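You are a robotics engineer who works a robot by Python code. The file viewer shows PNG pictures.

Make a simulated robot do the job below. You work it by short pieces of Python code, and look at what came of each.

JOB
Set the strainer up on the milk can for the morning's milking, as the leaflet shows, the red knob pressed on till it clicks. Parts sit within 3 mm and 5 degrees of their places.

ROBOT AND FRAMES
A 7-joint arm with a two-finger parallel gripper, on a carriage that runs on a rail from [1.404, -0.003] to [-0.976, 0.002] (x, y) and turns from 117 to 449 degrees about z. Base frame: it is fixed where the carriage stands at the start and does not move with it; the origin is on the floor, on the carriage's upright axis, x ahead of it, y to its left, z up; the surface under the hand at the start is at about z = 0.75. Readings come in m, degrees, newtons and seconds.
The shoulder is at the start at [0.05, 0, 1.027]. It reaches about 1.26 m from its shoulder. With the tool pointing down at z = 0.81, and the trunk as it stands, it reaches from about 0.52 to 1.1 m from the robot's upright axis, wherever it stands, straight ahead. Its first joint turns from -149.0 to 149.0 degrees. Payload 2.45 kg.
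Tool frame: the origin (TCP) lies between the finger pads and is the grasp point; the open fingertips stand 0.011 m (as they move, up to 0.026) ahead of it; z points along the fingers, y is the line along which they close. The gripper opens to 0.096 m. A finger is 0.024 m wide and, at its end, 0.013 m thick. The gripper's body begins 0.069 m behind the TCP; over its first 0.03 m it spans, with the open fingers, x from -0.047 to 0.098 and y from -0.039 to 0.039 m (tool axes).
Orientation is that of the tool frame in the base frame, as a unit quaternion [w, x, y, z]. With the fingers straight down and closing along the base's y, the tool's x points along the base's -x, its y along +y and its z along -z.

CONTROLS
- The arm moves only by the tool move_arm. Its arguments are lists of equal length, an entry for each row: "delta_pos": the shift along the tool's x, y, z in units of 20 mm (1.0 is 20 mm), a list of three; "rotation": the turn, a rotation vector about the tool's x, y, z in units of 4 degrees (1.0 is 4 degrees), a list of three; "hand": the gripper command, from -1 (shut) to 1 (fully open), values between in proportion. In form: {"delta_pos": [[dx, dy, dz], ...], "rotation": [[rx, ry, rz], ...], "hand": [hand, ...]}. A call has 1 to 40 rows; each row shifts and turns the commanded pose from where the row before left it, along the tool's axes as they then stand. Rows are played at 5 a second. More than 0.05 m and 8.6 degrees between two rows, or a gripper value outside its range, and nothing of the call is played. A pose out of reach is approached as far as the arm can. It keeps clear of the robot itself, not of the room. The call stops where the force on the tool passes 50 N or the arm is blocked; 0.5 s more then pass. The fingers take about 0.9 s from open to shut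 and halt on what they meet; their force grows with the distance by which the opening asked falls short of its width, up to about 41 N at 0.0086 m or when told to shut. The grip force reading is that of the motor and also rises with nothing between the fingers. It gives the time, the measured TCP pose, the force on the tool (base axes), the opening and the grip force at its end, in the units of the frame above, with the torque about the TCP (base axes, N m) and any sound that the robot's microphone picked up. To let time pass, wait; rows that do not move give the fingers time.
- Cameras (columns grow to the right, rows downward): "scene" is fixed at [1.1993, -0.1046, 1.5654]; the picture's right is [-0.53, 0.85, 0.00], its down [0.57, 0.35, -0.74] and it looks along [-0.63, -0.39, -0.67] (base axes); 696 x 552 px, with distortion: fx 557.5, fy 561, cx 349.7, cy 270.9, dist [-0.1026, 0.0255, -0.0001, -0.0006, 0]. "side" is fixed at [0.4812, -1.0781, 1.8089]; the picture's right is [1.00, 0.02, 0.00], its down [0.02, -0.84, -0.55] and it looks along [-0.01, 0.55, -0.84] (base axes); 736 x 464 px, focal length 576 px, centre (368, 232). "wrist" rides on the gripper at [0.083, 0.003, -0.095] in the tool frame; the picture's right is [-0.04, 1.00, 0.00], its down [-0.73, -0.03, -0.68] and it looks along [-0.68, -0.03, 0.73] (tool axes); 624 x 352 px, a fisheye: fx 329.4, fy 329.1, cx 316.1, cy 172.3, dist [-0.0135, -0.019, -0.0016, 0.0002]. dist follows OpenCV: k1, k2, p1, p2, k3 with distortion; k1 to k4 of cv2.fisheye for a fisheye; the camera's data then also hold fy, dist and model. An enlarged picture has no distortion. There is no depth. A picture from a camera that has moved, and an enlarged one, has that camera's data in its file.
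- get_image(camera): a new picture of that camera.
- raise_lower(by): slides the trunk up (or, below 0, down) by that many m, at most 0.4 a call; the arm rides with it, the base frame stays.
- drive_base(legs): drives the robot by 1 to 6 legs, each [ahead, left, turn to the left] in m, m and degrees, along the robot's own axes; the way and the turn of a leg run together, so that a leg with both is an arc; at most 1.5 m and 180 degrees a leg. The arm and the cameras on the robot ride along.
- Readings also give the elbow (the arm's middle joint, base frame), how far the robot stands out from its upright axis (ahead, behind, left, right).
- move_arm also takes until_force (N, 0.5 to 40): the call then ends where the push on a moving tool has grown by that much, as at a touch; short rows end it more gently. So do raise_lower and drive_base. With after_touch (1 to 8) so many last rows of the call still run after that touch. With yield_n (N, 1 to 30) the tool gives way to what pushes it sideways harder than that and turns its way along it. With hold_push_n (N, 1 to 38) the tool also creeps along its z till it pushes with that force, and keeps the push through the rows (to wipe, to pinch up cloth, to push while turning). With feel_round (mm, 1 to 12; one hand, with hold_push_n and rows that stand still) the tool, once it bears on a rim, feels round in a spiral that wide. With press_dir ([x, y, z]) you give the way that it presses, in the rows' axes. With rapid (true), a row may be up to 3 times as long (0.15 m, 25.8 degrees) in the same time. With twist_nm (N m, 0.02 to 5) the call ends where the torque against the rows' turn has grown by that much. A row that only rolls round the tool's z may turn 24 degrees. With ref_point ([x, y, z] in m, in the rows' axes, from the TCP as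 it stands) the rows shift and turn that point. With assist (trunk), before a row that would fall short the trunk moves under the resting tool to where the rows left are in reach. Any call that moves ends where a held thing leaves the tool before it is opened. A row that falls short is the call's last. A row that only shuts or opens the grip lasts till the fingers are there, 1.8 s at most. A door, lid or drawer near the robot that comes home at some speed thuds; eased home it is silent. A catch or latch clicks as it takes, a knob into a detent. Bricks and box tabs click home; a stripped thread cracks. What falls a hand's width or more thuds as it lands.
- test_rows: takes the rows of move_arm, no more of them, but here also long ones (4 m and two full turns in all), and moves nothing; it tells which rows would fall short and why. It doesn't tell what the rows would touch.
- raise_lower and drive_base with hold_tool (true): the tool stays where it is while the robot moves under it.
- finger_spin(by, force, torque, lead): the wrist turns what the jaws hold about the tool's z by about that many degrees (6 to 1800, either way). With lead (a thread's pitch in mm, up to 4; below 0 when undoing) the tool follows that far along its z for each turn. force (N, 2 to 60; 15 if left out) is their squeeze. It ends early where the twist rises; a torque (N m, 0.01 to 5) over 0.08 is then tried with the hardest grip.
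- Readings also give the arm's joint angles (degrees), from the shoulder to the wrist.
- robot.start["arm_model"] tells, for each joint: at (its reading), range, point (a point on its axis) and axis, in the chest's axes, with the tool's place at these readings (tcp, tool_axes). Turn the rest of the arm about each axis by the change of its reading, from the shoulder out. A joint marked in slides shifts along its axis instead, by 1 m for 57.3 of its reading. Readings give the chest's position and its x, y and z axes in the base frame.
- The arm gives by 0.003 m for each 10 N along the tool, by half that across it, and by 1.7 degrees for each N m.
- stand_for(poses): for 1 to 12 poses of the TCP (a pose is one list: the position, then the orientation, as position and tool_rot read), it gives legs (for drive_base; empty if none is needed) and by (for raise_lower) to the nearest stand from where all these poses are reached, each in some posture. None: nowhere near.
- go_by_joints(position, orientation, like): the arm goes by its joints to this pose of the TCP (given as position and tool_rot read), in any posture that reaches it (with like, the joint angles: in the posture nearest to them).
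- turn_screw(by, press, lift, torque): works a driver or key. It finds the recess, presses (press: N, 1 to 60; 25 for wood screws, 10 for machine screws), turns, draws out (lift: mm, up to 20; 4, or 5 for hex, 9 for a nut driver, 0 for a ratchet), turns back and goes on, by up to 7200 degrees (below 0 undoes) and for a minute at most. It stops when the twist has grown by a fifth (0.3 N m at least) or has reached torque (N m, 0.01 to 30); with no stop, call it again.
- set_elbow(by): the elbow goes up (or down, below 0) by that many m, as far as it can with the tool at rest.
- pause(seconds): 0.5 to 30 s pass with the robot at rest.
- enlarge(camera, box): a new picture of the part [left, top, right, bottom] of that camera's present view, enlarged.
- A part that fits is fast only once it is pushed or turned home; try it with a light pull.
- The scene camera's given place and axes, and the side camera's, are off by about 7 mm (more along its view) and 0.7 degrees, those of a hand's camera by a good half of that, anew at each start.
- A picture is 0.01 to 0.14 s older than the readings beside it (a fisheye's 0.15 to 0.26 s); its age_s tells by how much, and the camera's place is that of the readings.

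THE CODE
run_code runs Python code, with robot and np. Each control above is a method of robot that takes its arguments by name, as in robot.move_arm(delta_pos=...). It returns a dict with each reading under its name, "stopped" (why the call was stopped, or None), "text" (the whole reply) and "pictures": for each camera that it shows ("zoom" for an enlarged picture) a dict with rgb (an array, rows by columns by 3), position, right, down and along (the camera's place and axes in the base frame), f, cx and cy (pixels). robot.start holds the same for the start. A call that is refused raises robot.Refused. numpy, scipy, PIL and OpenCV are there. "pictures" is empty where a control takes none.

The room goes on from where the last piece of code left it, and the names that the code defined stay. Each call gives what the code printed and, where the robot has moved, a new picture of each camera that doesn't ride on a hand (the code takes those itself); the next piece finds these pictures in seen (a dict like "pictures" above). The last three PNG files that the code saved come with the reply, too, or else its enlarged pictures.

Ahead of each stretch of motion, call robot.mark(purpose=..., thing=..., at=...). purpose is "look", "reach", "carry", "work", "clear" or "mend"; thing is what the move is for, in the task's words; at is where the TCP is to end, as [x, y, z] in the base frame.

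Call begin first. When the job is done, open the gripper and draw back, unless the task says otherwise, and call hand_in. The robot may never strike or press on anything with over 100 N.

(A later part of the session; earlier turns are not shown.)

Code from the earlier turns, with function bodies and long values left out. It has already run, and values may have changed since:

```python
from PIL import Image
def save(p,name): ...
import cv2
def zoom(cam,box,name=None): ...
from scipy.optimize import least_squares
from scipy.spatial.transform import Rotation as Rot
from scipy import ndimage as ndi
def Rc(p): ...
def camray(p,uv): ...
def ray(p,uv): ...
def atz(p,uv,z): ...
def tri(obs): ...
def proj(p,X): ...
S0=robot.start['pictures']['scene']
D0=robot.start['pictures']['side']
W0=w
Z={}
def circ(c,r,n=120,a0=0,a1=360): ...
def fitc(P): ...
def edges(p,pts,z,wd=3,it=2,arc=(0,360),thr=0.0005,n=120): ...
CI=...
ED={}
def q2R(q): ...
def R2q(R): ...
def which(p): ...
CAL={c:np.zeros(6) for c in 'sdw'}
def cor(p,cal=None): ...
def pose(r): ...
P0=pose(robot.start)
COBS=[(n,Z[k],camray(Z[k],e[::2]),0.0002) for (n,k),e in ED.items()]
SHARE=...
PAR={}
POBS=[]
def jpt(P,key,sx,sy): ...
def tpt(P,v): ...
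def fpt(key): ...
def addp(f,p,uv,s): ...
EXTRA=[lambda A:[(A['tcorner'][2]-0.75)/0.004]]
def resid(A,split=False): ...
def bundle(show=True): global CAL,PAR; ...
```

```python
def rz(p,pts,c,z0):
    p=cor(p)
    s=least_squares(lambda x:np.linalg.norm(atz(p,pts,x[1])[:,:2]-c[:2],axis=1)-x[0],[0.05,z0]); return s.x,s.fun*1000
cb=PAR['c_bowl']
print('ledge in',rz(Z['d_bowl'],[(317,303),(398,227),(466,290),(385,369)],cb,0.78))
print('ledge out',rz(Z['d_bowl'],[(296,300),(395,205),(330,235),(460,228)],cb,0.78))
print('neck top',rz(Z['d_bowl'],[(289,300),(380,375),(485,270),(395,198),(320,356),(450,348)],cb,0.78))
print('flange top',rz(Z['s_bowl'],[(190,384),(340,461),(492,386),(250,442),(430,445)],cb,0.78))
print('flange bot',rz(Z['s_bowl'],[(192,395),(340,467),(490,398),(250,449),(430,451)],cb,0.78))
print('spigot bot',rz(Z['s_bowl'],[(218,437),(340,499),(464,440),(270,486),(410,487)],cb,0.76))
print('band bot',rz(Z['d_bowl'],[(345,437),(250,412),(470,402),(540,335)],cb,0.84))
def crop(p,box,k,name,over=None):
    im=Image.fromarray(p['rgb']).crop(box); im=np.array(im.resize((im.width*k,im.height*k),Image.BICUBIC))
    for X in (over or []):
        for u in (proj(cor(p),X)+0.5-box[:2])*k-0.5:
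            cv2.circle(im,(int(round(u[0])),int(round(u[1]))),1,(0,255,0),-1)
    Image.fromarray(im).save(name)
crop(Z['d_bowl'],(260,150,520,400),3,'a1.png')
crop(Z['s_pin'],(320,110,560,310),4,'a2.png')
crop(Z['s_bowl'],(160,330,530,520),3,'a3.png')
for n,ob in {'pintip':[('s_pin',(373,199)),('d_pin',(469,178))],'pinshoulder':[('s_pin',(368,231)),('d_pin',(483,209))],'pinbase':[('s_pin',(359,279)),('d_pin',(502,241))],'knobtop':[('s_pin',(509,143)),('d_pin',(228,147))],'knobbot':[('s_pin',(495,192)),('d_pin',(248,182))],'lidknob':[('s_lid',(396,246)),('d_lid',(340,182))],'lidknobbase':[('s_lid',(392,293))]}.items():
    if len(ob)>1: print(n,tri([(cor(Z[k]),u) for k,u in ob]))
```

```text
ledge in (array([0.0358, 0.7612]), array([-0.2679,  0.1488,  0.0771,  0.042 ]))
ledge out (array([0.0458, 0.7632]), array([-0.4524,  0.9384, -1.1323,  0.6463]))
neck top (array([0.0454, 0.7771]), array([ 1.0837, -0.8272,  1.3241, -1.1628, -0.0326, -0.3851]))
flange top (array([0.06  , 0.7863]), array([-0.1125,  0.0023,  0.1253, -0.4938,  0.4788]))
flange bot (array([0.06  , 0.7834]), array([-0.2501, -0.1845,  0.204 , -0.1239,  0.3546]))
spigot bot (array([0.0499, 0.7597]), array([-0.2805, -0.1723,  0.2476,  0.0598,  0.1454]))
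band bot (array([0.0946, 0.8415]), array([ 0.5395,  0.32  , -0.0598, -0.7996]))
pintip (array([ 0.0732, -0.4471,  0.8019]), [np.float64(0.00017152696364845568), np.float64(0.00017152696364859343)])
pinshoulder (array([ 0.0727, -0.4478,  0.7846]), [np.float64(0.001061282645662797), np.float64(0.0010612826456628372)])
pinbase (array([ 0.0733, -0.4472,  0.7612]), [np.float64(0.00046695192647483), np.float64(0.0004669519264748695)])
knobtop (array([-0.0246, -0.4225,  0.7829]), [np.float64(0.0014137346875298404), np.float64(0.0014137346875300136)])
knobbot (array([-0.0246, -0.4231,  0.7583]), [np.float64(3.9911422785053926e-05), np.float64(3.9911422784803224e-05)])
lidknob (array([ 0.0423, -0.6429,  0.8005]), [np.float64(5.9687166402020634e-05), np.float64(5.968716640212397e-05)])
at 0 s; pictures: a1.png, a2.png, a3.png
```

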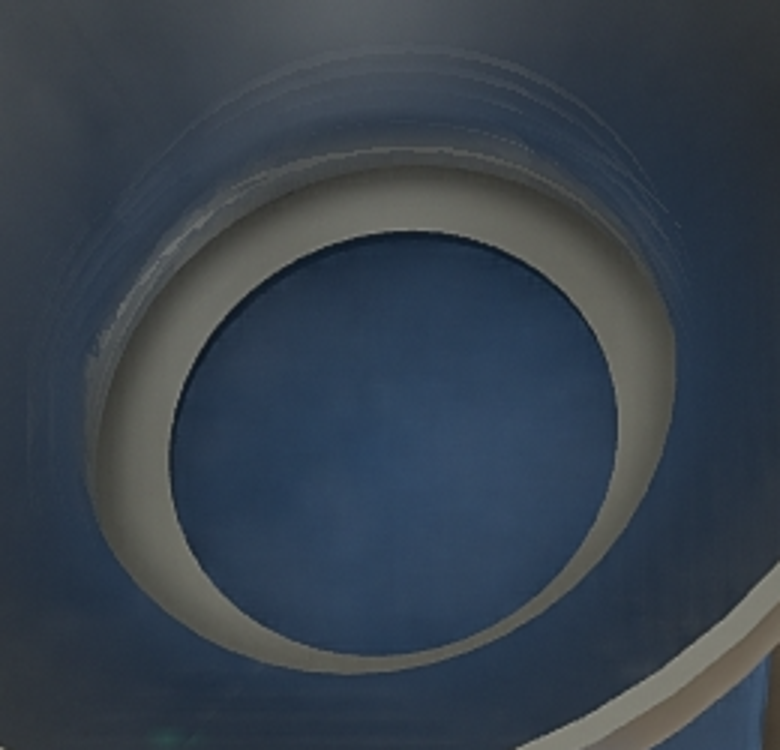

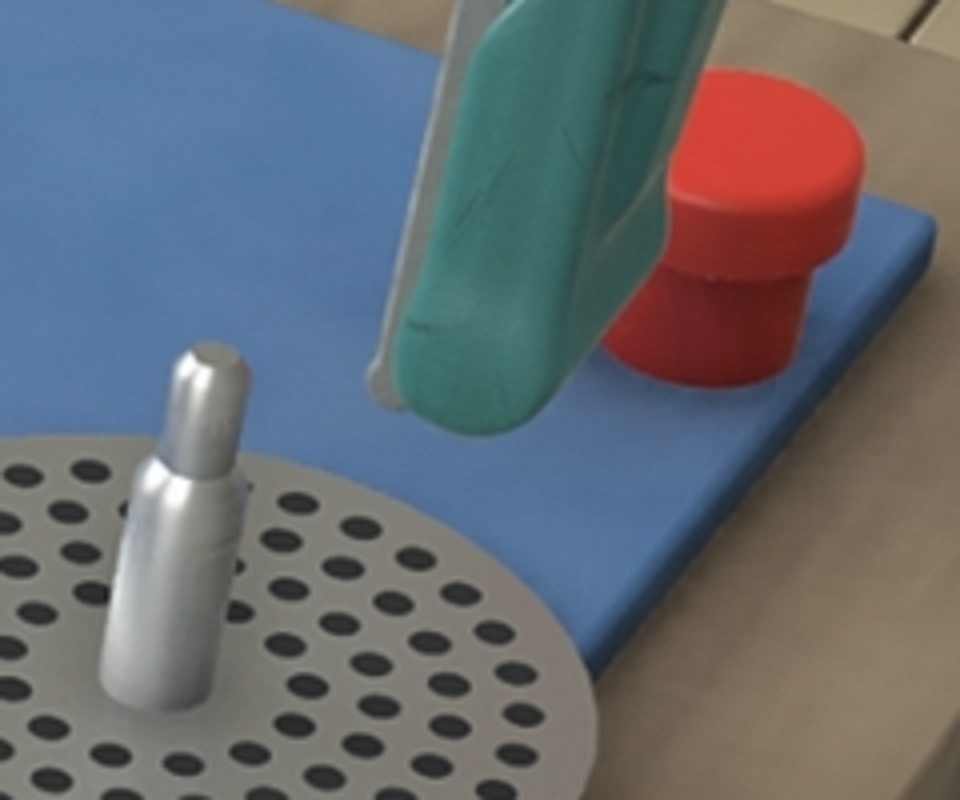

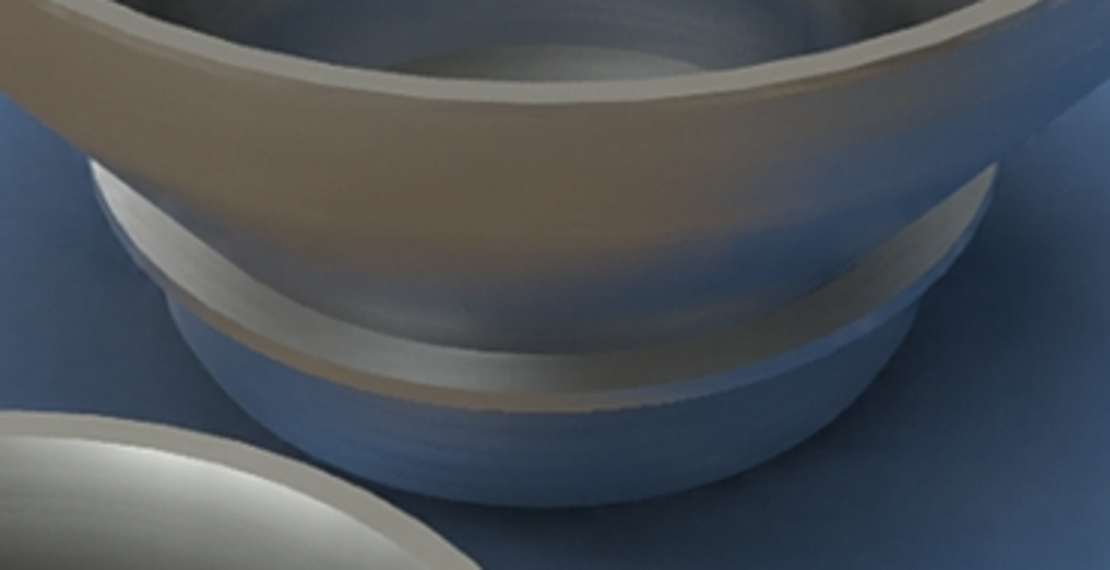

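```python
c3=lambda L:(np.array(L)+.5)/3-.5+[260,150]
print('neck top',rz(Z['d_bowl'],c3([(85,440),(100,533),(150,602),(230,654),(350,674),(450,662),(560,603),(640,510),(675,370)]),cb,0.78))
print('ledge out',rz(Z['d_bowl'],c3([(98,450),(130,335),(200,245),(300,186),(420,167),(530,186),(620,248)]),cb,0.78))
print('knob top',fitc(atz(cor(Z['d_pin']),[(187,152),(232,115),(205,122),(260,123)],0.782)))
print('knob head bottom',rz(Z['d_pin'],[(225,193),(255,184),(272,165),(200,184)],np.array([-0.0246,-0.423]),0.77))
print('knob bot',fitc(atz(cor(Z['d_pin']),[(220,199),(243,211),(268,202),(280,180)],0.758)))
print('lid knob',fitc(atz(cor(Z['d_lid']),[(306,188),(320,162),(345,153),(370,163)],0.7995)))
print('lid knob head bottom',rz(Z['s_lid'],[(362,270),(375,282),(395,286),(415,282),(428,270)],PAR['c_lid'],0.79))
print('lid knob stem bottom',rz(Z['s_lid'],[(373,293),(381,301),(392,304),(404,301),(412,294)],PAR['c_lid'],0.77))
print('pin dia',np.array([112,76])/4/Z['s_pin']['f']*((PAR['c_pdisc']+[0,0,.02]-S0['position'])@S0['along']))
def Rdown(yaw):
    # yaw: base direction (deg) of the tool's x (the camera's side)
    a=np.radians(yaw); x=np.array([np.cos(a),np.sin(a),0]); z=np.array([0,0,-1.]); return np.c_[x,np.cross(z,x),z]
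for n,p in {'bowl':[0.308,-0.57,0.85],'bowl2':[0.308,-0.758,0.85],'can':[0.6165,-0.536,0.96],'canhi':[0.6165,-0.536,1.10],'pin':[0.073,-0.447,0.79],'fil':[0.196,-0.48,0.78],'brass':[0.354,-0.478,0.785],'knob':[-0.0246,-0.423,0.785],'knobhi':[-0.0246,-0.423,0.9],'lid':[0.042,-0.643,0.80]}.items():
    r=robot.stand_for(poses=[p+R2q(Rdown(180))]); print(n,r['text'])
```

```text
neck top (array([0.0469, 0.7827]), array([-0.8178,  0.6818,  0.5908,  0.2429, -0.644 , -0.1172, -0.0711,  0.1578, -0.0232]))
ledge out (array([0.0472, 0.7629]), array([-0.0236,  0.1658,  0.361 ,  0.0655, -0.5285,  0.0056, -0.0458]))
knob top [-0.0246 -0.4229  0.0137]
knob head bottom (array([0.0144, 0.7735]), array([-0.0442,  0.04  , -0.0094,  0.0136]))
knob bot [-0.024  -0.4244  0.0109]
lid knob [ 0.042  -0.6431  0.0149]
lid knob head bottom (array([0.0147, 0.7888]), array([-0.1073,  0.2823,  0.1976, -0.5521,  0.1795]))
lid knob stem bottom (array([0.0086, 0.7759]), array([-0.0446, -0.0402,  0.4503, -0.5508,  0.1853]))
pin dia [0.0117 0.008 ]
bowl legs: []
by: 0.0
bowl2 legs: []
by: 0.0
can legs: []
by: 0.0
canhi legs: []
by: 0.0
pin legs: []
by: -0.2
fil legs: []
by: 0.0
brass legs: []
by: 0.0
knob legs: [[0.0772, -0.0002, 0.0]]
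by: 0.1
knobhi legs: []
by: -0.1
lid legs: []
by: 0.0
at 0 s; pictures: scene, side
```

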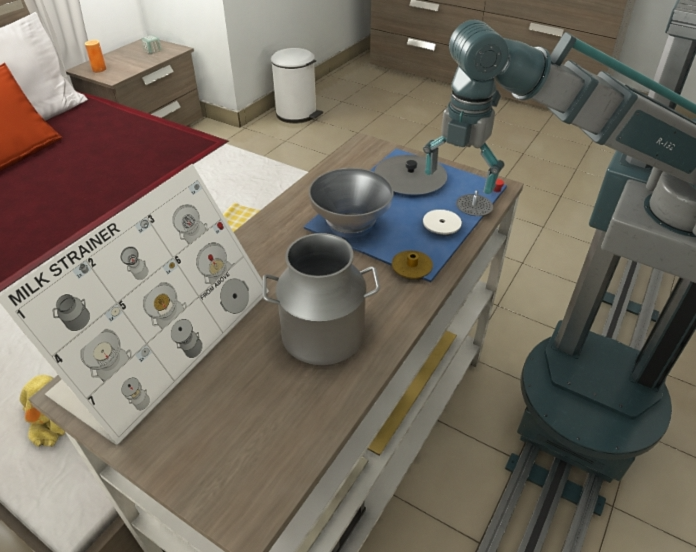

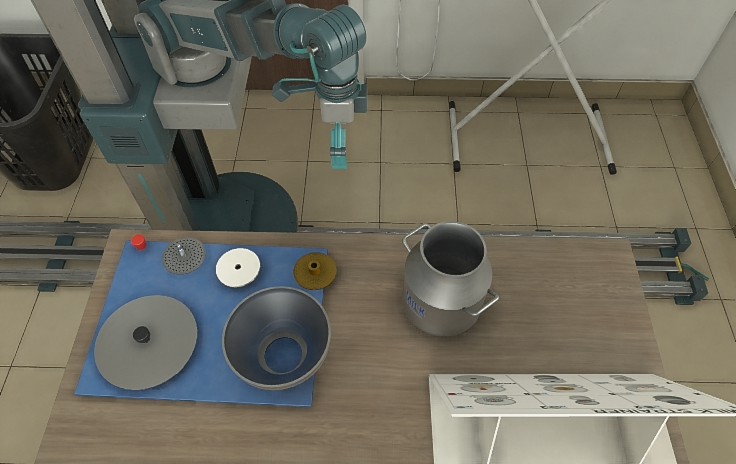

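```python
from scipy.interpolate import splprep, splev
LAST=robot.start; HAND=1.0
RD=Rdown(180)
def hw(w): return float(np.clip(w/0.048-1,-1,1))
def show(r):
    p,R=pose(r)
    print('t',r['clock'],'pos',p,'tilt(deg, base)',np.degrees(Rot.from_matrix(R@RD.T).as_rotvec()).round(2),'F',r['contact_force'],'M',r['moment'],'w',r['gripper_width'],'gf',r['gripper_force'],'stop',r['stopped'],'J',r['joint angles'])
    for l in r['text'].split('\n'):
        if l.split(':')[0] not in robot.start: print('  |',l)
def rounded(pts,rad):
    pts=[np.array(p,float) for p in pts]; out=[pts[0]]
    for i in range(1,len(pts)-1):
        a,b,c=pts[i-1:i+2]; la,lc=np.linalg.norm(a-b),np.linalg.norm(c-b)
        r_=rad[i-1] if hasattr(rad,'__len__') else rad
        A=b+(a-b)/la*min(r_,la*(1 if i==1 else .5)); C=b+(c-b)/lc*min(r_,lc*(1 if i==len(pts)-2 else .5))
        out+=[(1-t)**2*A+2*t*(1-t)*b+t*t*C for t in np.linspace(0,1,30)]
    out.append(pts[-1]); return np.array(out)
def plan(wps,R1=None,hand=None,v=0.04,acc=0.009,rad=0.08,hspan=(0,0.7),start=None,nmin=1):
    p0,R0=start or pose(LAST); R1=R0 if R1 is None else R1; hand=HAND if hand is None else hand
    P=rounded([p0]+list(wps),rad); s=np.r_[0,np.cumsum(np.linalg.norm(np.diff(P,axis=0),axis=1))]; L=s[-1]
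    rv=Rot.from_matrix(R0.T@R1).as_rotvec()
    n=max(nmin,int(np.ceil(np.degrees(np.linalg.norm(rv))/4)))
    while True:
        k=np.arange(n); w=np.minimum(v,acc*np.minimum(k+.7,n-k-.3))
        if w.sum()>=L: break
        n+=1
    u=np.cumsum(w)/w.sum(); Q=np.array([np.interp(u*L,s,P[:,i]) for i in range(3)]).T
    dp=[];dr=[];hs=[];p,R=p0,R0
    for q,t in zip(Q,u):
        Rn=R0@Rot.from_rotvec(rv*t).as_matrix()
        dp.append((R.T@(q-p)/0.02).tolist()); dr.append((np.degrees(Rot.from_matrix(R.T@Rn).as_rotvec())/4).tolist())
        hs.append(float(HAND+(hand-HAND)*np.clip((t-hspan[0])/(hspan[1]-hspan[0]),0,1))); p,R=q,Rn
    return dict(delta_pos=dp,rotation=dr,hand=hs),Q
def play(rows,**kw):
    global LAST,HAND
    LAST=robot.move_arm(**rows,**kw); HAND=rows['hand'][-1]; show(LAST); return LAST
def go(wps,R1=None,hand=None,kw={},test=True,**k):
    rows,Q=plan(wps,R1,hand,**k)
    if test:
        t=robot.test_rows(**rows); print('test:',len(Q),'rows;',t['text'])
        if OKTXT and t['text']!=OKTXT: raise RuntimeError('reach')
    return play(rows,**kw)
def grip(h,n=1):
    return play(dict(delta_pos=[[0,0,0]]*n,rotation=[[0,0,0]]*n,hand=[h]*n))
def wpic(name=None):
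    w=robot.get_image(camera='wrist')['pictures']['wrist']
    if name: save(w,name)
    return w
def zat(cam,X,k=6,name=None):
    p={'scene':S0,'side':D0}.get(cam) or wpic(); H,W=p['rgb'].shape[:2]
    u=proj(cor(p),np.array(X,float))[0]; a,b=W/k/2,H/k/2
    u=np.clip(u,[a,b],[W-a,H-b]); return zoom(cam,[u[0]-a,u[1]-b,u[0]+a,u[1]+b],name)
OKTXT=None
gb=np.array([cb[0],cb[1]+0.0936,0.869])
rows,Q=plan([gb+[0,0,0.09],gb+[0,0,0.03]],RD,hw(0.032))
t=robot.test_rows(**rows); print(t); print(Q)
```

```text
{'stopped': None, 'text': 'every row is in reach', 'every row is in reach': '', 'pictures': {}}
[[ 0.4134 -0.3828  1.0504]
 [ 0.4072 -0.3938  1.0451]
 [ 0.3975 -0.4112  1.0366]
 [ 0.3841 -0.4351  1.0249]
 [ 0.368  -0.4638  1.011 ]
 [ 0.3519 -0.4925  0.997 ]
 [ 0.336  -0.5209  0.9823]
 [ 0.3218 -0.5464  0.9618]
 [ 0.3129 -0.5623  0.9384]
 [ 0.3092 -0.5688  0.9182]
 [ 0.3083 -0.5704  0.9046]
 [ 0.3082 -0.5706  0.899 ]]
at 0 s; pictures: scene, side
```

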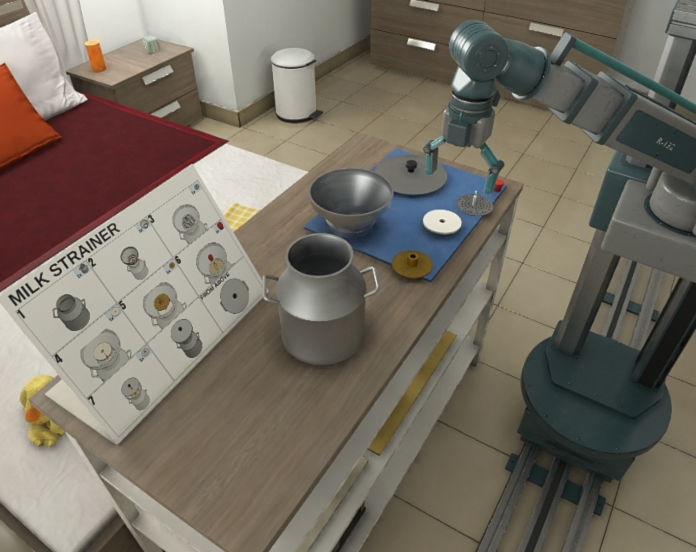

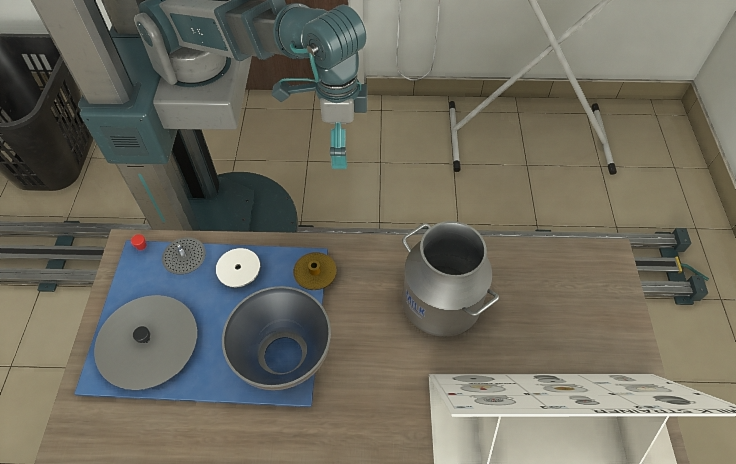

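```python
OKTXT='every row is in reach'
Z['w0L']=zoom('wrist',[60,115,290,275],'w0L.png'); Z['w0R']=zoom('wrist',[350,110,580,270],'w0R.png')
robot.mark(purpose='reach',thing='strainer bowl',at=gb.tolist())
r1=play(rows); P1=pose(r1)
W1=wpic('w.png')
Z['s1']=zat('scene',P1[0]+[0,0,0.01],6,'a1.png'); Z['d1']=zat('side',P1[0]+[0,0,0.01],6,'a2.png')
```

```text
t 3.0 pos [ 0.3078 -0.5699  0.8987] tilt(deg, base) [ 0.11 -0.    0.  ] F [-0.5, 0.6, 0.1] M [0.0, -0.03, 0.0] w 0.0319 gf 0.1 stop None J [65.6, 98.0, 4.9, 4.9, 0.0, -98.1, -65.6]
  | joints allow a turn about the tool's z of: [230.0, -100.0]
at 3 s; pictures: scene, side, w.png, a1.png, a2.png
```

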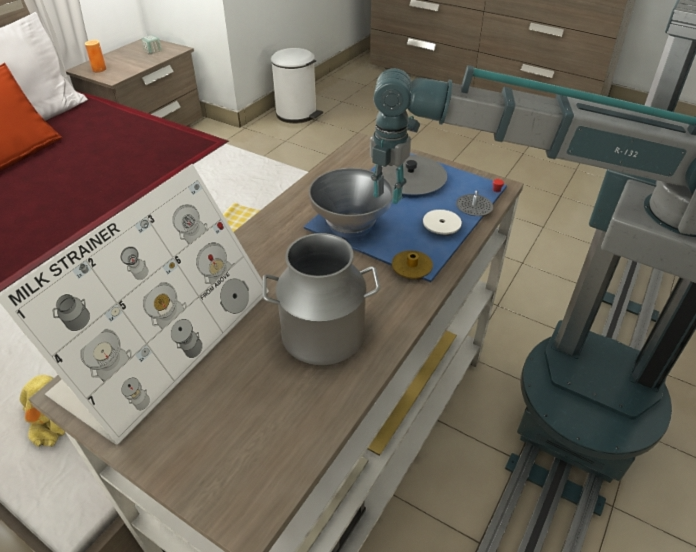

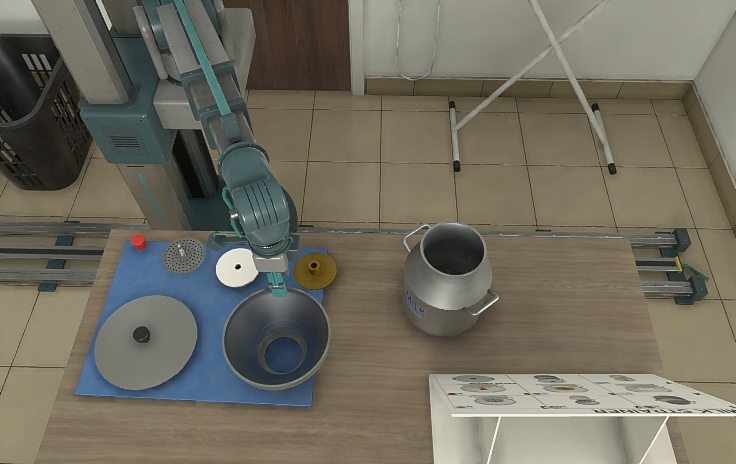

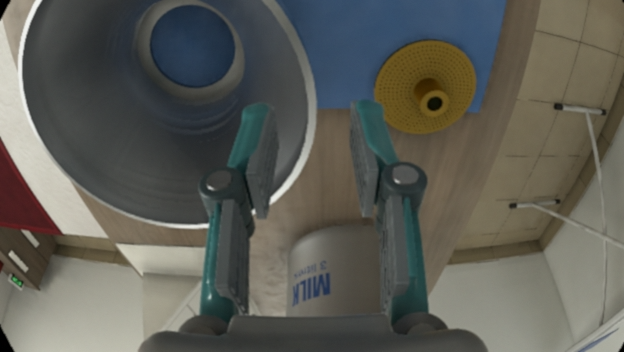

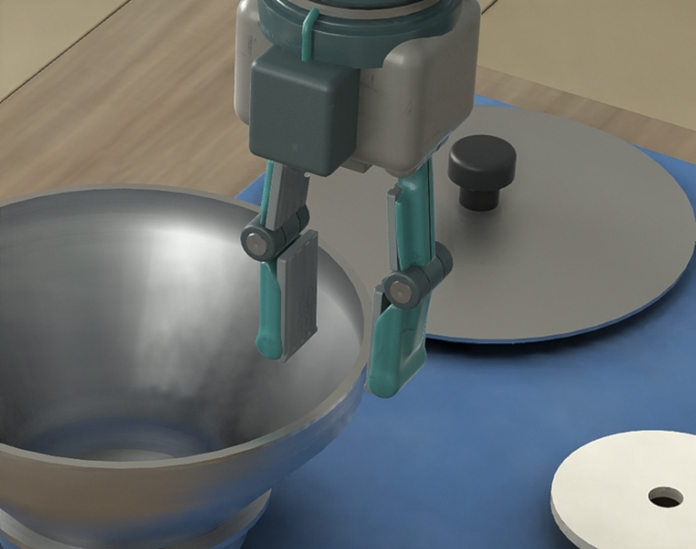

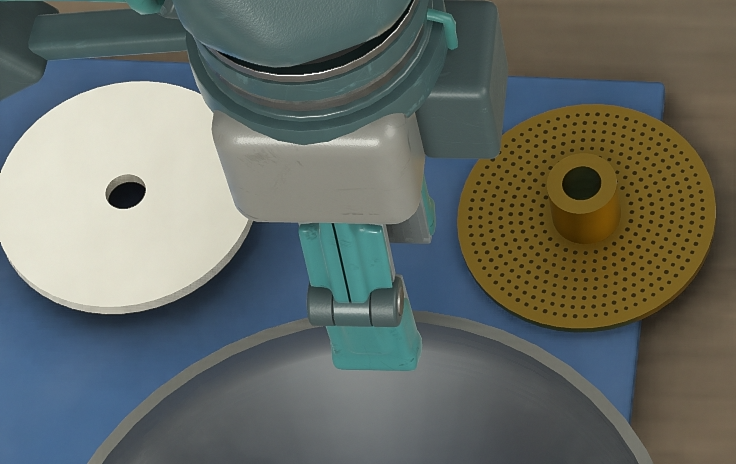

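View /workdir/runs/start0/w0L.png

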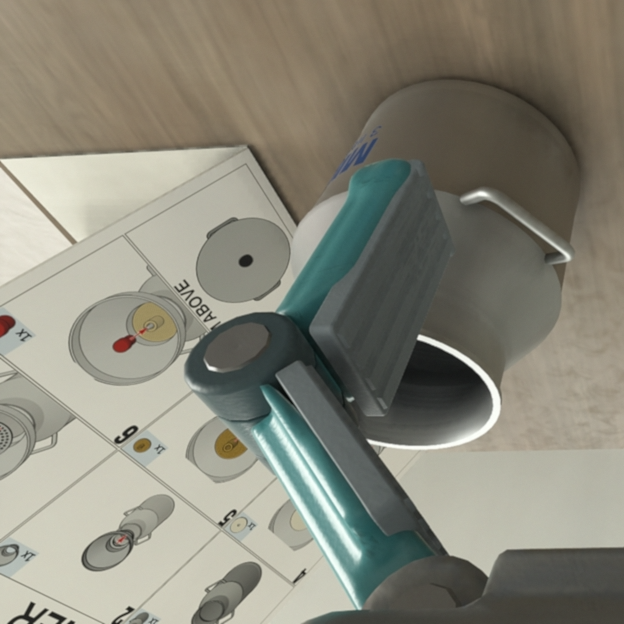

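View /workdir/runs/start0/w0R.png

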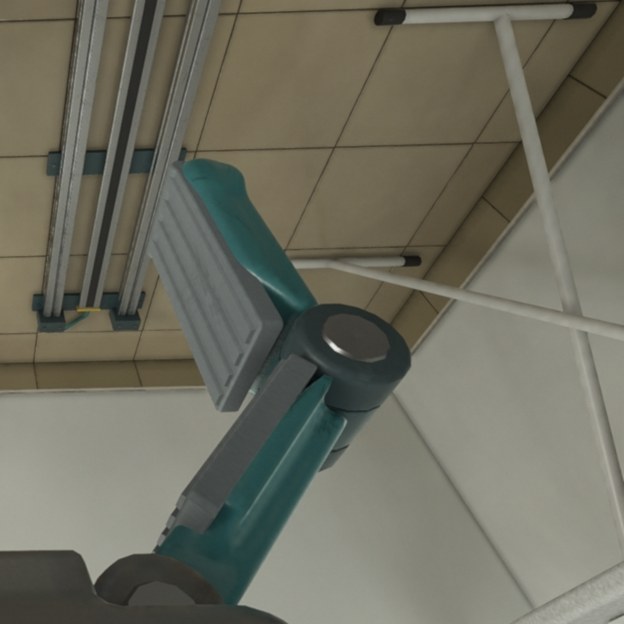

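```python
Z['w1b']=zoom('wrist',[365,30,485,145],'a1.png')
Z['w1f']=zoom('wrist',[190,60,435,230],'a2.png')
print({k:v for k,v in Z['w1b'].items() if k!='rgb'},Z['w1b']['rgb'].shape)
print({k:v for k,v in W1.items() if k!='rgb'})
def C(n,dz=0,**k): return circ(PAR['c_'+SHARE.get(n,n)]+[0,0,dz],PAR['r_'+n][0],**k)
crop(W1,(0,0,624,352),2,'a3.png',[C('bowl_in'),C('bowl_out'),C('brass',n=40),C('brass_hole',n=12),circ([cb[0],cb[1],0.7612],0.036,40),circ([cb[0],cb[1],0.783],0.047,40),circ([cb[0],cb[1],0.842],0.0916,40)])
```

```text
{'position': array([ 0.2265, -0.5668,  0.9939]), 'right': array([0.0397, 0.9992, 0.0029]), 'down': array([ 0.7335, -0.0312,  0.679 ]), 'along': array([ 0.6785, -0.0248, -0.7342]), 'f': 1341.7, 'cx': -201.6, 'cy': 716.1, 'age_s': 0.224} (624, 624, 3)
{'position': array([ 0.2265, -0.5668,  0.9939]), 'right': array([0.0397, 0.9992, 0.0029]), 'down': array([ 0.7335, -0.0312,  0.679 ]), 'along': array([ 0.6785, -0.0248, -0.7342]), 'f': 329.4, 'cx': 316.1, 'cy': 172.3, 'fy': 329.1, 'dist': array([-0.0135, -0.019 , -0.0016,  0.0002]), 'model': 'fisheye', 'age_s': 0.224}
Traceback (most recent call last):
  File "code15", line 7, in <module>
    crop(W1,(0,0,624,352),2,'a3.png',[C('bowl_in'),C('bowl_out'),C('brass',n=40),C('brass_hole',n=12),circ([cb[0],cb[1],0.7612],0.036,40),circ([cb[0],cb[1],0.783],0.047,40),circ([cb[0],cb[1],0.842],0.0916,40)])
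                                                                 ~^^^^^^^^^^^^^^
TypeError: C() got multiple values for argument 'n'
at 3 s; pictures: a1.png, a2.png
```

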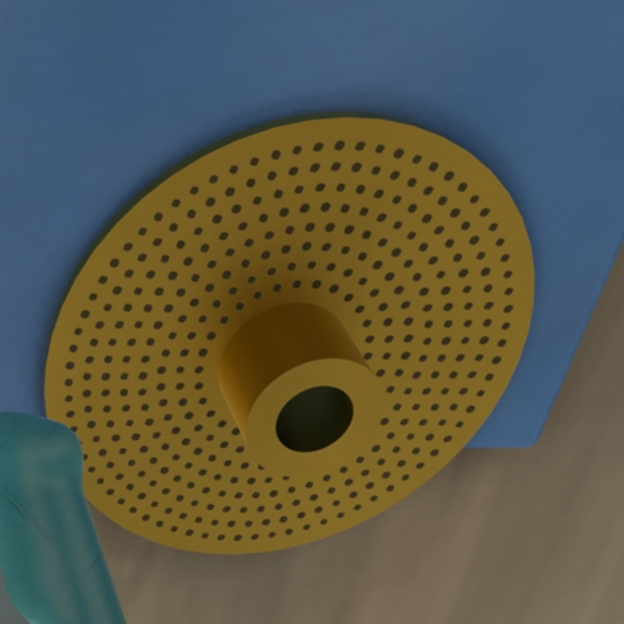

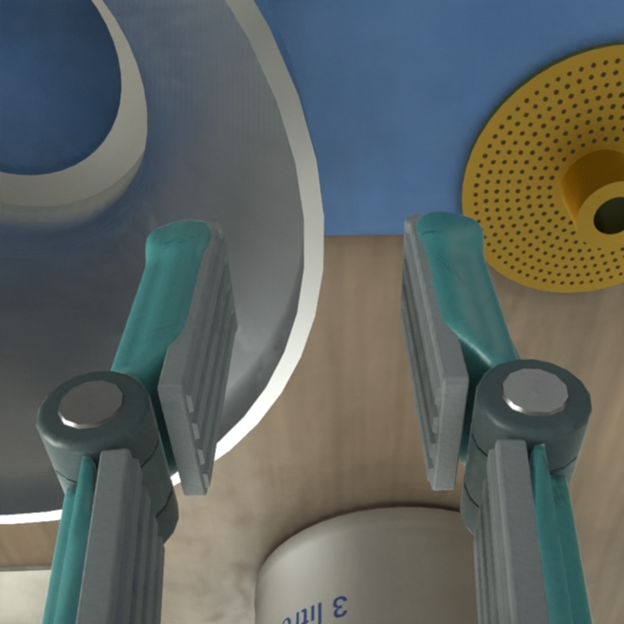

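```python
r=robot.get_image(camera='wrist'); print(r['text'], r['pictures']['wrist']['position']); print(r1['text'])
def C(nm,dz=0,**k): return circ(PAR['c_'+SHARE.get(nm,nm)]+[0,0,dz],PAR['r_'+nm][0],**k)
def addc(nm,p,wd=5,s=0.0005,**k):
    q=cor(p); z=PAR['c_'+SHARE.get(nm,nm)][2]
    pts=k.pop('pts',None)
    e,x,sd=edges(q,proj(q,C(nm,n=6)) if pts is None else pts,z,wd=wd,it=3,**k); print(nm,len(e),x,round(sd*1000,2)); COBS.append((nm,p,camray(p,e[::2]),s))
addc('brass',Z['w1b'],pts=[(45,400),(350,118),(535,280),(235,554)],wd=3,s=0.001)
addc('brass_hole',Z['w1b'],pts=[(276,427),(322,386),(353,410),(305,452)],wd=3,s=0.001)
addc('bowl_in',W1,pts=[(22,70),(308,100),(180,224),(90,192)],wd=2,s=0.001)
addc('can_in',Z['w0L'],pts=[(418,340),(494,400),(420,444),(470,362),(470,434)],wd=2,s=0.002,arc=(-20,120))
PAR['j1']=np.array([0.029,-0.022])
addp(jpt(P1,'j1',-1,-1),Z['s1'],(257,243),0.0006); addp(jpt(P1,'j1',-1,1),Z['s1'],(400.5,292),0.0006)
addp(jpt(P1,'j1',-1,-1),Z['d1'],(401,302),0.0006); addp(jpt(P1,'j1',0,-1),Z['d1'],(354,303),0.001)
addp(jpt(P1,'j1',1,-1),Z['w1f'],(91,403),0.001); addp(jpt(P1,'j1',1,1),Z['w1f'],(535,390),0.001)
addp(jpt(P0,'j0',1,-1),Z['w0L'],(236,346),0.001); addp(jpt(P0,'j0',1,1),Z['w0R'],(356,337),0.001)
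POBS[:]=[o for o in POBS if o[1] is not W0]
EXTRA.append(lambda A:[(A['j0'][0]-A['j1'][0]-0.032)/0.0003])
bundle()
print([round(float(np.linalg.norm(r)),1) for r in resid(PAR,True)])
cb=PAR['c_bowl']
crop(W1,(0,0,624,352),2,'a3.png',[C('bowl_in'),C('bowl_out'),C('brass',n=40),C('brass_hole',n=12),circ([cb[0],cb[1],0.7612],0.036,40),circ([cb[0],cb[1],0.783],0.047,40),circ([cb[0],cb[1],0.842],0.0916,40)])
def intool(P,X): return (np.array(X)-P[0])@P[1]
def onplane(p,uv,P,ax,val):
    o,d=ray(cor(p),uv); o=intool(P,o); d=d@P[1]; return o+d*((val-o[ax])/d[:,ax])[:,None]
print(onplane(Z['s1'],[(286,362),(317,331)],P1,1,-0.016), onplane(Z['s_grip'],[(156,404),(190,367)],P0,1,-0.048))
print(onplane(Z['w1f'],[(220,222),(407,216)],P1,0,0.0115))
```

```text
taken [ 0.2265 -0.5668  0.9939]
clock: 3.0
position: [0.3078, -0.5699, 0.8987]
tool_rot: [0.0, 0.0, 1.0, 0.001]
contact_force: [-0.5, 0.6, 0.1]
moment: [0.0, -0.03, 0.0]
gripper_width: 0.0319
gripper_force: 0.1
joint angles: [65.6, 98.0, 4.9, 4.9, 0.0, -98.1, -65.6]
elbow: [0.2697, -0.4792, 1.0974]
joints allow a turn about the tool's z of: [230.0, -100.0]
trunk travel left (down, up): [-0.532, 0.178]
robot x, y, heading: [-0.0024, -0.0027, 0.2]
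stands out: [1.615, 1.186, 0.237, 0.619]
chest position: [0.0014, -0.0001, 1.0265]
chest axes: [[1.0, 0.0, 0.0], [0.0, 1.0, 0.0], [0.0, 0.0, 1.0]]
brass 112 [ 0.3536 -0.4787  0.0446] 0.09
brass_hole 120 [ 0.3537 -0.4787  0.0066] 0.01
bowl_in 68 [ 0.3063 -0.664   0.0912] 0.23
can_in 115 [ 0.6135 -0.5371  0.053 ] 0.16
cost 30.11838047180654
c_can [ 0.616  -0.5365  0.9502] +- [0.0006 0.0005 0.0011]
r_can_in [0.0538] +- [0.0001]
r_can_out [0.0578] +- [0.0001]
c_bowl [ 0.3071 -0.664   0.858 ] +- [0.0005 0.0004 0.0011]
r_bowl_in [0.0917] +- [0.0002]
r_bowl_out [0.0958] +- [0.0002]
c_fil [ 0.1954 -0.4798  0.7749] +- [0.0005 0.0004 0.0012]
r_fil [0.045] +- [0.0001]
r_fil_hole [0.0069] +- [0.0001]
c_brass [ 0.3535 -0.4776  0.7609] +- [0.0004 0.0003 0.0012]
r_brass [0.0449] +- [0.0001]
c_hub [ 0.3535 -0.4776  0.7819] +- [0.0004 0.0003 0.0012]
r_brass_hole [0.0067] +- [0.0001]
r_brass_hub [0.012] +- [0.0001]
c_pdisc [ 0.0723 -0.4462  0.7608] +- [0.0007 0.0006 0.0012]
r_pdisc [0.046] +- [0.0001]
c_lid [ 0.0403 -0.6421  0.7673] +- [0.0008 0.0007 0.0012]
r_lid [0.0972] +- [0.0002]
cam_s [-0.0084 -0.0002  0.0004  0.0052 -0.0002 -0.0011] +- [0.0016 0.0011 0.0022 0.0007 0.0013 0.0014]
cam_d [ 0.0005 -0.0003  0.0055  0.0061 -0.0031  0.0024] +- [0.0016 0.0015 0.0021 0.0012 0.0015 0.0015]
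cam_w [ 0.0008 -0.0009  0.0006 -0.0029  0.004  -0.0035] +- [0.0006 0.0009 0.001  0.0024 0.0025 0.0023]
j0 [ 0.0611 -0.0365] +- [0.0003 0.0011]
jb [0.0132] +- [0.0004]
tcorner [-0.1072 -0.3746  0.7487] +- [0.0014 0.0012 0.0016]
ccorner [-0.0623 -0.4079  0.7563] +- [0.0014 0.0011 0.0016]
cc2 [-0.0721 -0.7452  0.7564] +- [0.0015 0.0011 0.0017]
cc3 [ 0.3768 -0.4207  0.7555] +- [0.0009 0.0007 0.0016]
j1 [ 0.0292 -0.0217] +- [0.0003 0.0012]
[2.2, 1.3, 1.7, 1.0, 1.2, 0.6, 1.2, 1.0, 1.0, 1.4, 1.4, 0.9, 0.9, 0.4, 0.7, 0.8, 0.7, 0.4, 0.5, 1.7, 1.1, 1.3, 0.7, 4.1, 2.3, 0.4, 0.2, 0.6, 0.9, 0.8, 0.5, 0.6, 0.4, 0.4, 0.3, 0.1, 0.1, 0.1, 0.1, 0.4, 0.4, 0.2, 0.2, 0.5, 0.5, 0.8, 0.8, 1.2, 0.9, 0.5, 0.9, 0.3, 0.1]
[[-0.0116 -0.016   0.0255]
 [ 0.0115 -0.016   0.0253]] [[-0.0111 -0.048   0.0103]
 [ 0.0124 -0.048   0.0099]]
[[ 0.0115 -0.0161  0.0239]
 [ 0.0115  0.0168  0.0239]]
at 3 s; pictures: a3.png
```

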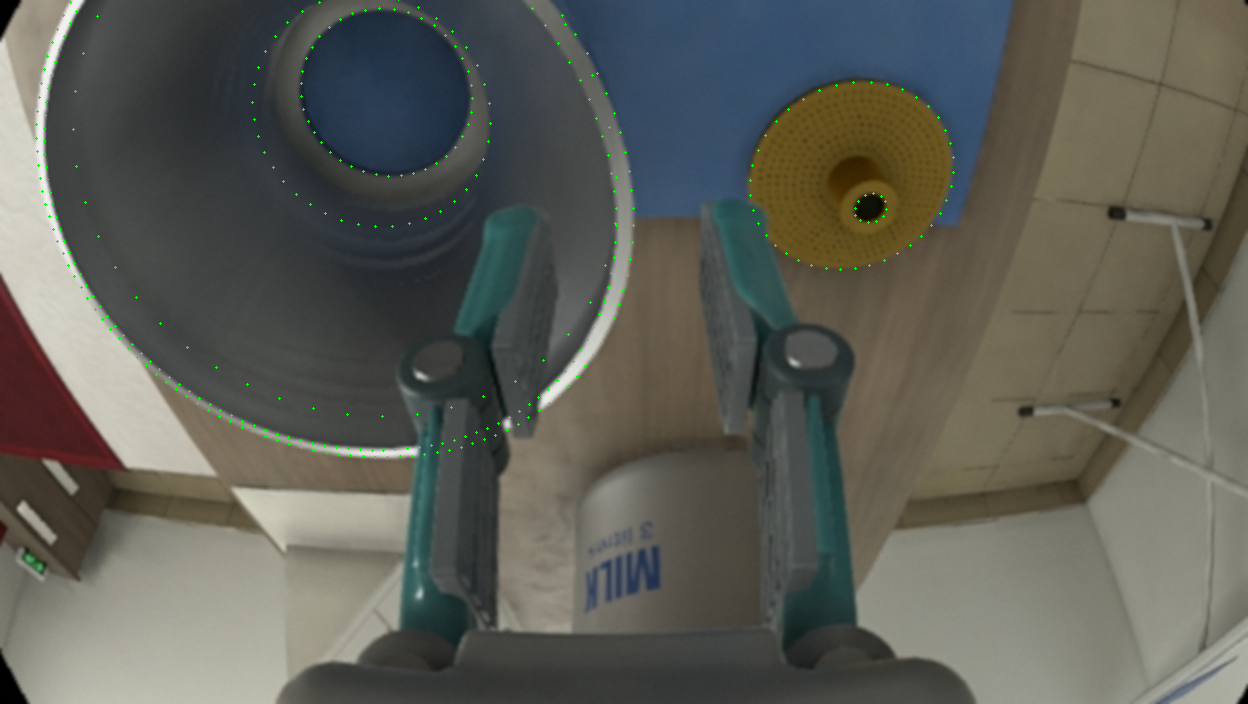

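```python
CMD=[Q[-1].copy(),RD.copy()]
def go(wps,R1=None,hand=None,kw={},**k):
    rows,Q=plan(wps,R1,hand,start=(CMD[0],CMD[1]),**k)
    t=robot.test_rows(**rows)
    if t['text']!=OKTXT: raise RuntimeError(t['text'])
    print(len(Q),'rows'); r=play(rows,**kw)
    CMD[0]=Q[-1].copy()
    if R1 is not None: CMD[1]=R1.copy()
    if r['stopped']: CMD[0]=pose(r)[0]
    return r
gb=np.array([0.3073,-0.5704,0.869])
robot.mark(purpose='reach',thing='strainer bowl',at=gb.tolist())
r=go([gb],acc=0.005,v=0.012)
if not r['stopped'] and abs(r['contact_force'][2])<4:
    r=grip(-1)
P=pose(r)
z=zat('scene',[0.307,-0.62,0.84],5,'a1.png'); wpic('w.png')
```

```text
5 rows
t 4.4 pos [ 0.3079 -0.5701  0.8682] tilt(deg, base) [ 0.11 -0.    0.  ] F [1.2, 0.6, 0.5] M [-0.05, -0.02, -0.01] w 0.0319 gf 0.2 stop None J [65.7, 95.3, 4.8, 4.8, 0.1, -95.4, -65.7]
  | joints allow a turn about the tool's z of: [230.0, -100.0]
t 5.4 pos [ 0.3079 -0.5706  0.8687] tilt(deg, base) [-0.69 -0.11  0.  ] F [-0.2, -0.9, 2.4] M [-0.45, -0.04, 0.05] w 0.0023 gf 37.0 stop None J [65.6, 95.4, 4.8, 4.8, -0.2, -94.7, -65.7]
  | mean force: [0.0, -0.51, 0.6]
  | joints allow a turn about the tool's z of: [230.0, -100.0]
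at 5 s; pictures: scene, side, a1.png, w.png
```

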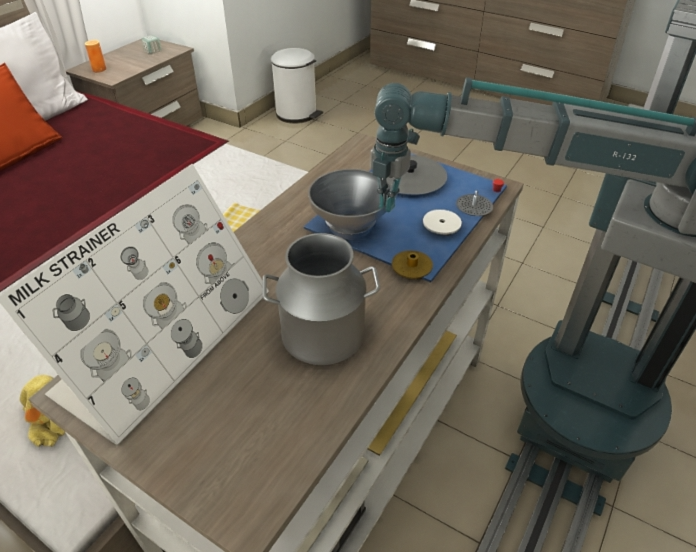

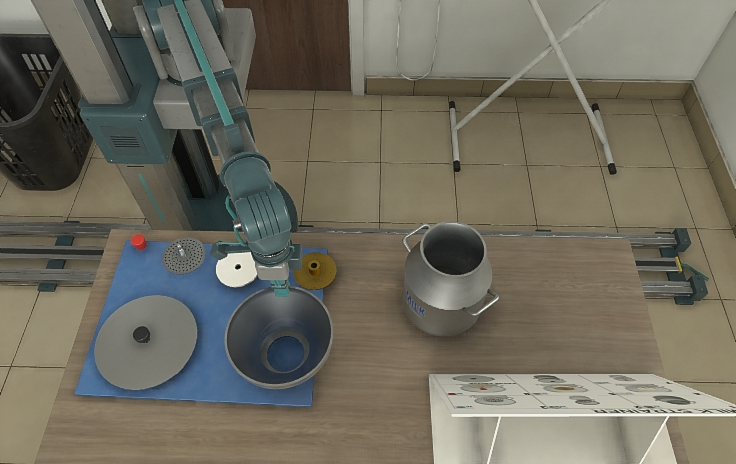

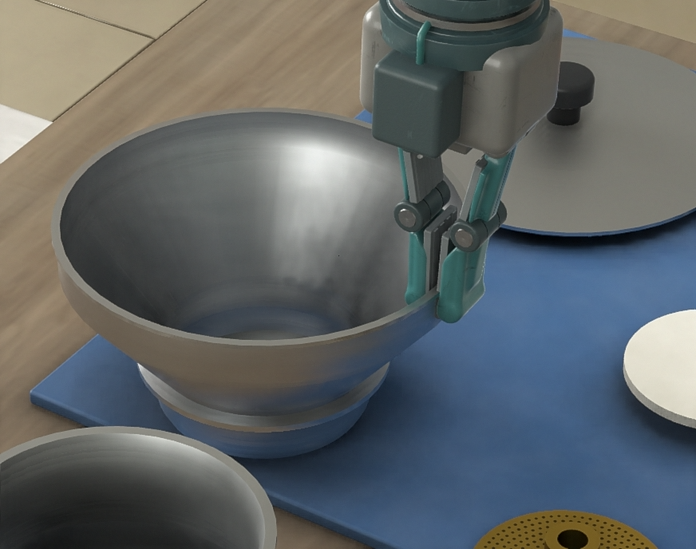

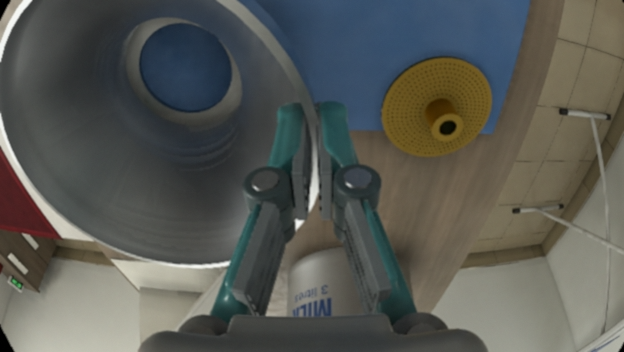

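```python
robot.mark(purpose='carry',thing='strainer bowl',at=[0.611,-0.443,1.036])
r=robot.raise_lower(by=0.12); LAST=r; show(r); CMD[0]=CMD[0]+[0,0,0.12]
P2=pose(r)
Z['s2']=zat('scene',[0.31,-0.655,0.94],5,'a1.png'); Z['d2']=zat('side',[0.31,-0.66,0.97],3.3,'a2.png'); W2=wpic('w.png')
```

```text
t 7.5 pos [ 0.3073 -0.5698  0.9866] tilt(deg, base) [0.23 0.23 0.11] F [-0.1, 0.4, -1.4] M [0.21, 0.04, -0.01] w 0.0023 gf 37.6 stop None J [65.6, 95.4, 4.9, 4.9, -0.1, -95.7, -65.7]
at 7 s; pictures: scene, side, a1.png, a2.png, w.png
```

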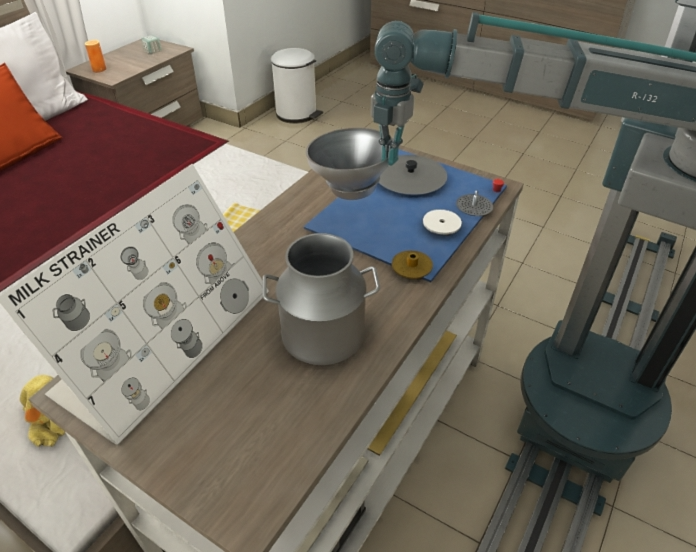

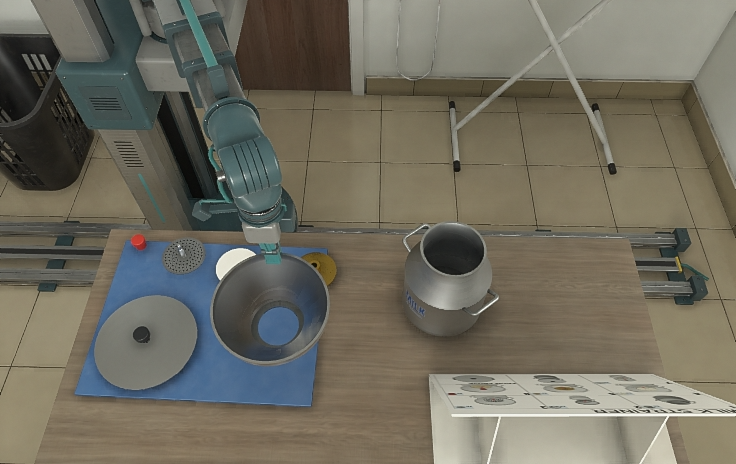

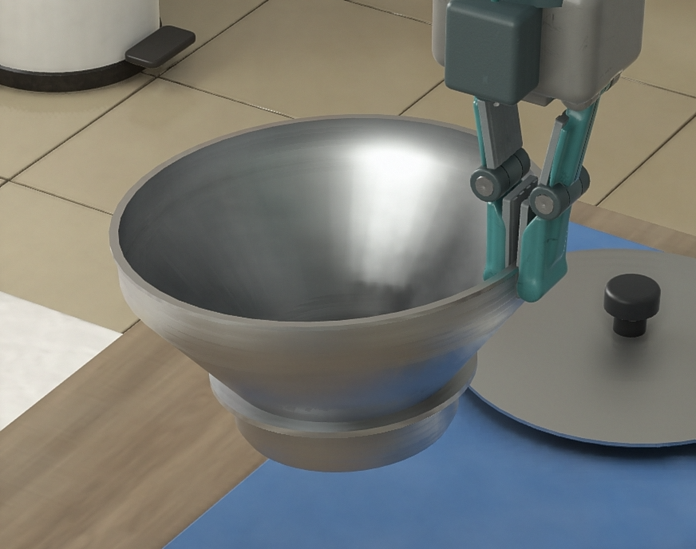

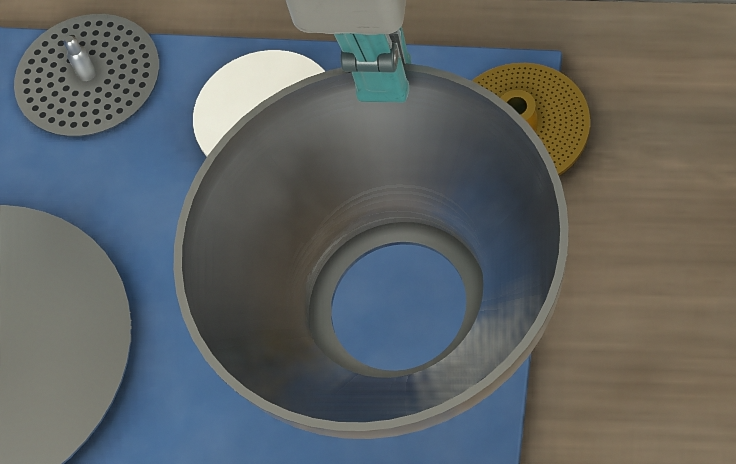

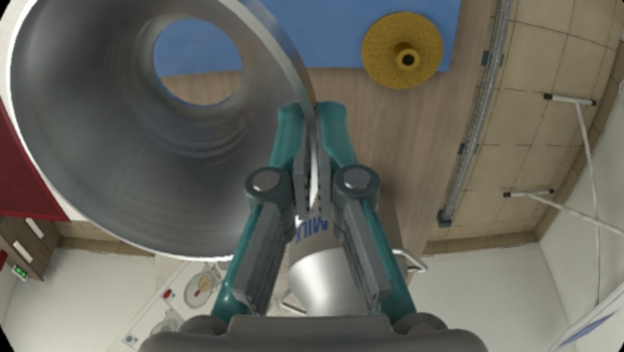

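```python
def axR(t): return Rot.from_rotvec([t[0],t[1],0]).as_matrix()
def ring(x,r,dz,n=120,a0=0,a1=360): return x[:3]+circ([0,0,dz],r,n,a0,a1)@axR(x[3:5]).T
def fitpose(obs,x0,prior=None):
    RS=[(ray(cor(p),uv),r,dz) for p,uv,r,dz in obs]
    def f(x,split=False):
        n=axR(x[3:5])[:,2]; out=[]
        for (o,d),r,dz in RS:
            c=x[:3]+n*dz; X=o+d*(((c-o)@n)/(d@n))[:,None]; out.append(np.linalg.norm(X-c,axis=1)-r)
        if prior is not None: out.append(prior(x))
        return out if split else np.concatenate(out)
    s=least_squares(f,x0,loss='soft_l1',f_scale=0.0004,x_scale=0.001)
    print('pose',s.x[:3],'tilt',np.degrees(s.x[3:]).round(2),'res mm',[(len(a),round(float(np.median(a))*1e3,2),round(float(np.median(abs(a)))*1e3,2)) for a in f(s.x,True)]); return s.x
def snap(p,X,wd=3,gmin=4):
    im=ndi.gaussian_filter(p['rgb'].astype(float),(0.8,0.8,0)); H,W=im.shape[:2]
    uv=proj(cor(p),X); t=np.gradient(uv,axis=0); nn=np.c_[t[:,1],-t[:,0]]; nn/=np.linalg.norm(nn,axis=1)[:,None]
    s=np.arange(-wd,wd+.01,.25); out=[]
    for a,b in zip(uv,nn):
        q=a+s[:,None]*b
        if q.min()<1 or q[:,0].max()>W-2 or q[:,1].max()>H-2: continue
        v=np.array([ndi.map_coordinates(im[...,c],[q[:,1],q[:,0]],order=3,prefilter=False) for c in range(3)])
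        g=np.linalg.norm(np.gradient(v,axis=1),axis=0)*4; i=g.argmax()
        if 0<i<len(s)-1 and g[i]>gmin: out.append(q[i])
    return np.array(out)
def refine(x,L,wd=3,it=2,prior=None):
    for i in range(it):
        x=fitpose([(p,snap(p,ring(x,r,dz,80,*arc),wd),r,dz) for p,r,dz,arc in L],x,prior)
    return x
xb=fitpose([(Z['s2'],[(110,238),(350,115),(290,328),(450,305),(170,162)],0.0958,0),(Z['d2'],[(174,255),(568,228),(360,431),(270,98),(480,88)],0.0958,0),(Z['d2'],[(331,310),(403,242),(467,303),(396,371)],0.036,-0.097)],[0.31,-0.66,0.97,0.05,0])
F=(0,360)
xb=refine(xb,[(Z['s2'],0.0958,0,(130,400)),(Z['s2'],0.0917,0,(130,400)),(Z['d2'],0.0958,0,F),(Z['d2'],0.0917,0,F),(Z['d2'],0.036,-0.097,F)])
crop(Z['s2'],(0,0,696,549),1,'a1.png',[ring(xb,0.0958,0),ring(xb,0.05,-0.1,40),ring(xb,0.06,-0.075,40)])
crop(W2,(0,0,624,352),2,'a2.png',[ring(xb,0.0958,0),ring(xb,0.036,-0.097,40)])
print('leaflet corners',tri([(cor(S0),(192,165)),(cor(D0),(450,416))]),tri([(cor(S0),(272,293)),(cor(D0),(429,374))]))
```

```text
pose [ 0.3117 -0.6621  0.9684] tilt [4.7  0.19] res mm [(5, -0.38, 0.51), (5, -0.19, 0.21), (4, 0.05, 0.06)]
pose [ 0.3117 -0.6623  0.9694] tilt [4.69 0.2 ] res mm [(67, -0.08, 0.19), (75, 0.08, 0.12), (79, 0.01, 0.08), (80, 0.03, 0.07), (80, -0.41, 0.41)]
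pose [ 0.3118 -0.6623  0.9695] tilt [4.68 0.22] res mm [(69, -0.06, 0.11), (74, 0.03, 0.07), (80, -0.01, 0.1), (80, 0.0, 0.1), (80, -0.39, 0.39)]
leaflet corners (array([ 0.5861, -0.8462,  1.0115]), [np.float64(0.0007459262667288508), np.float64(0.0007459262667285891)]) (array([ 0.5826, -0.6906,  0.7502]), [np.float64(0.0026003166731747036), np.float64(0.002600316673174869)])
at 7 s; pictures: a1.png, a2.png
```

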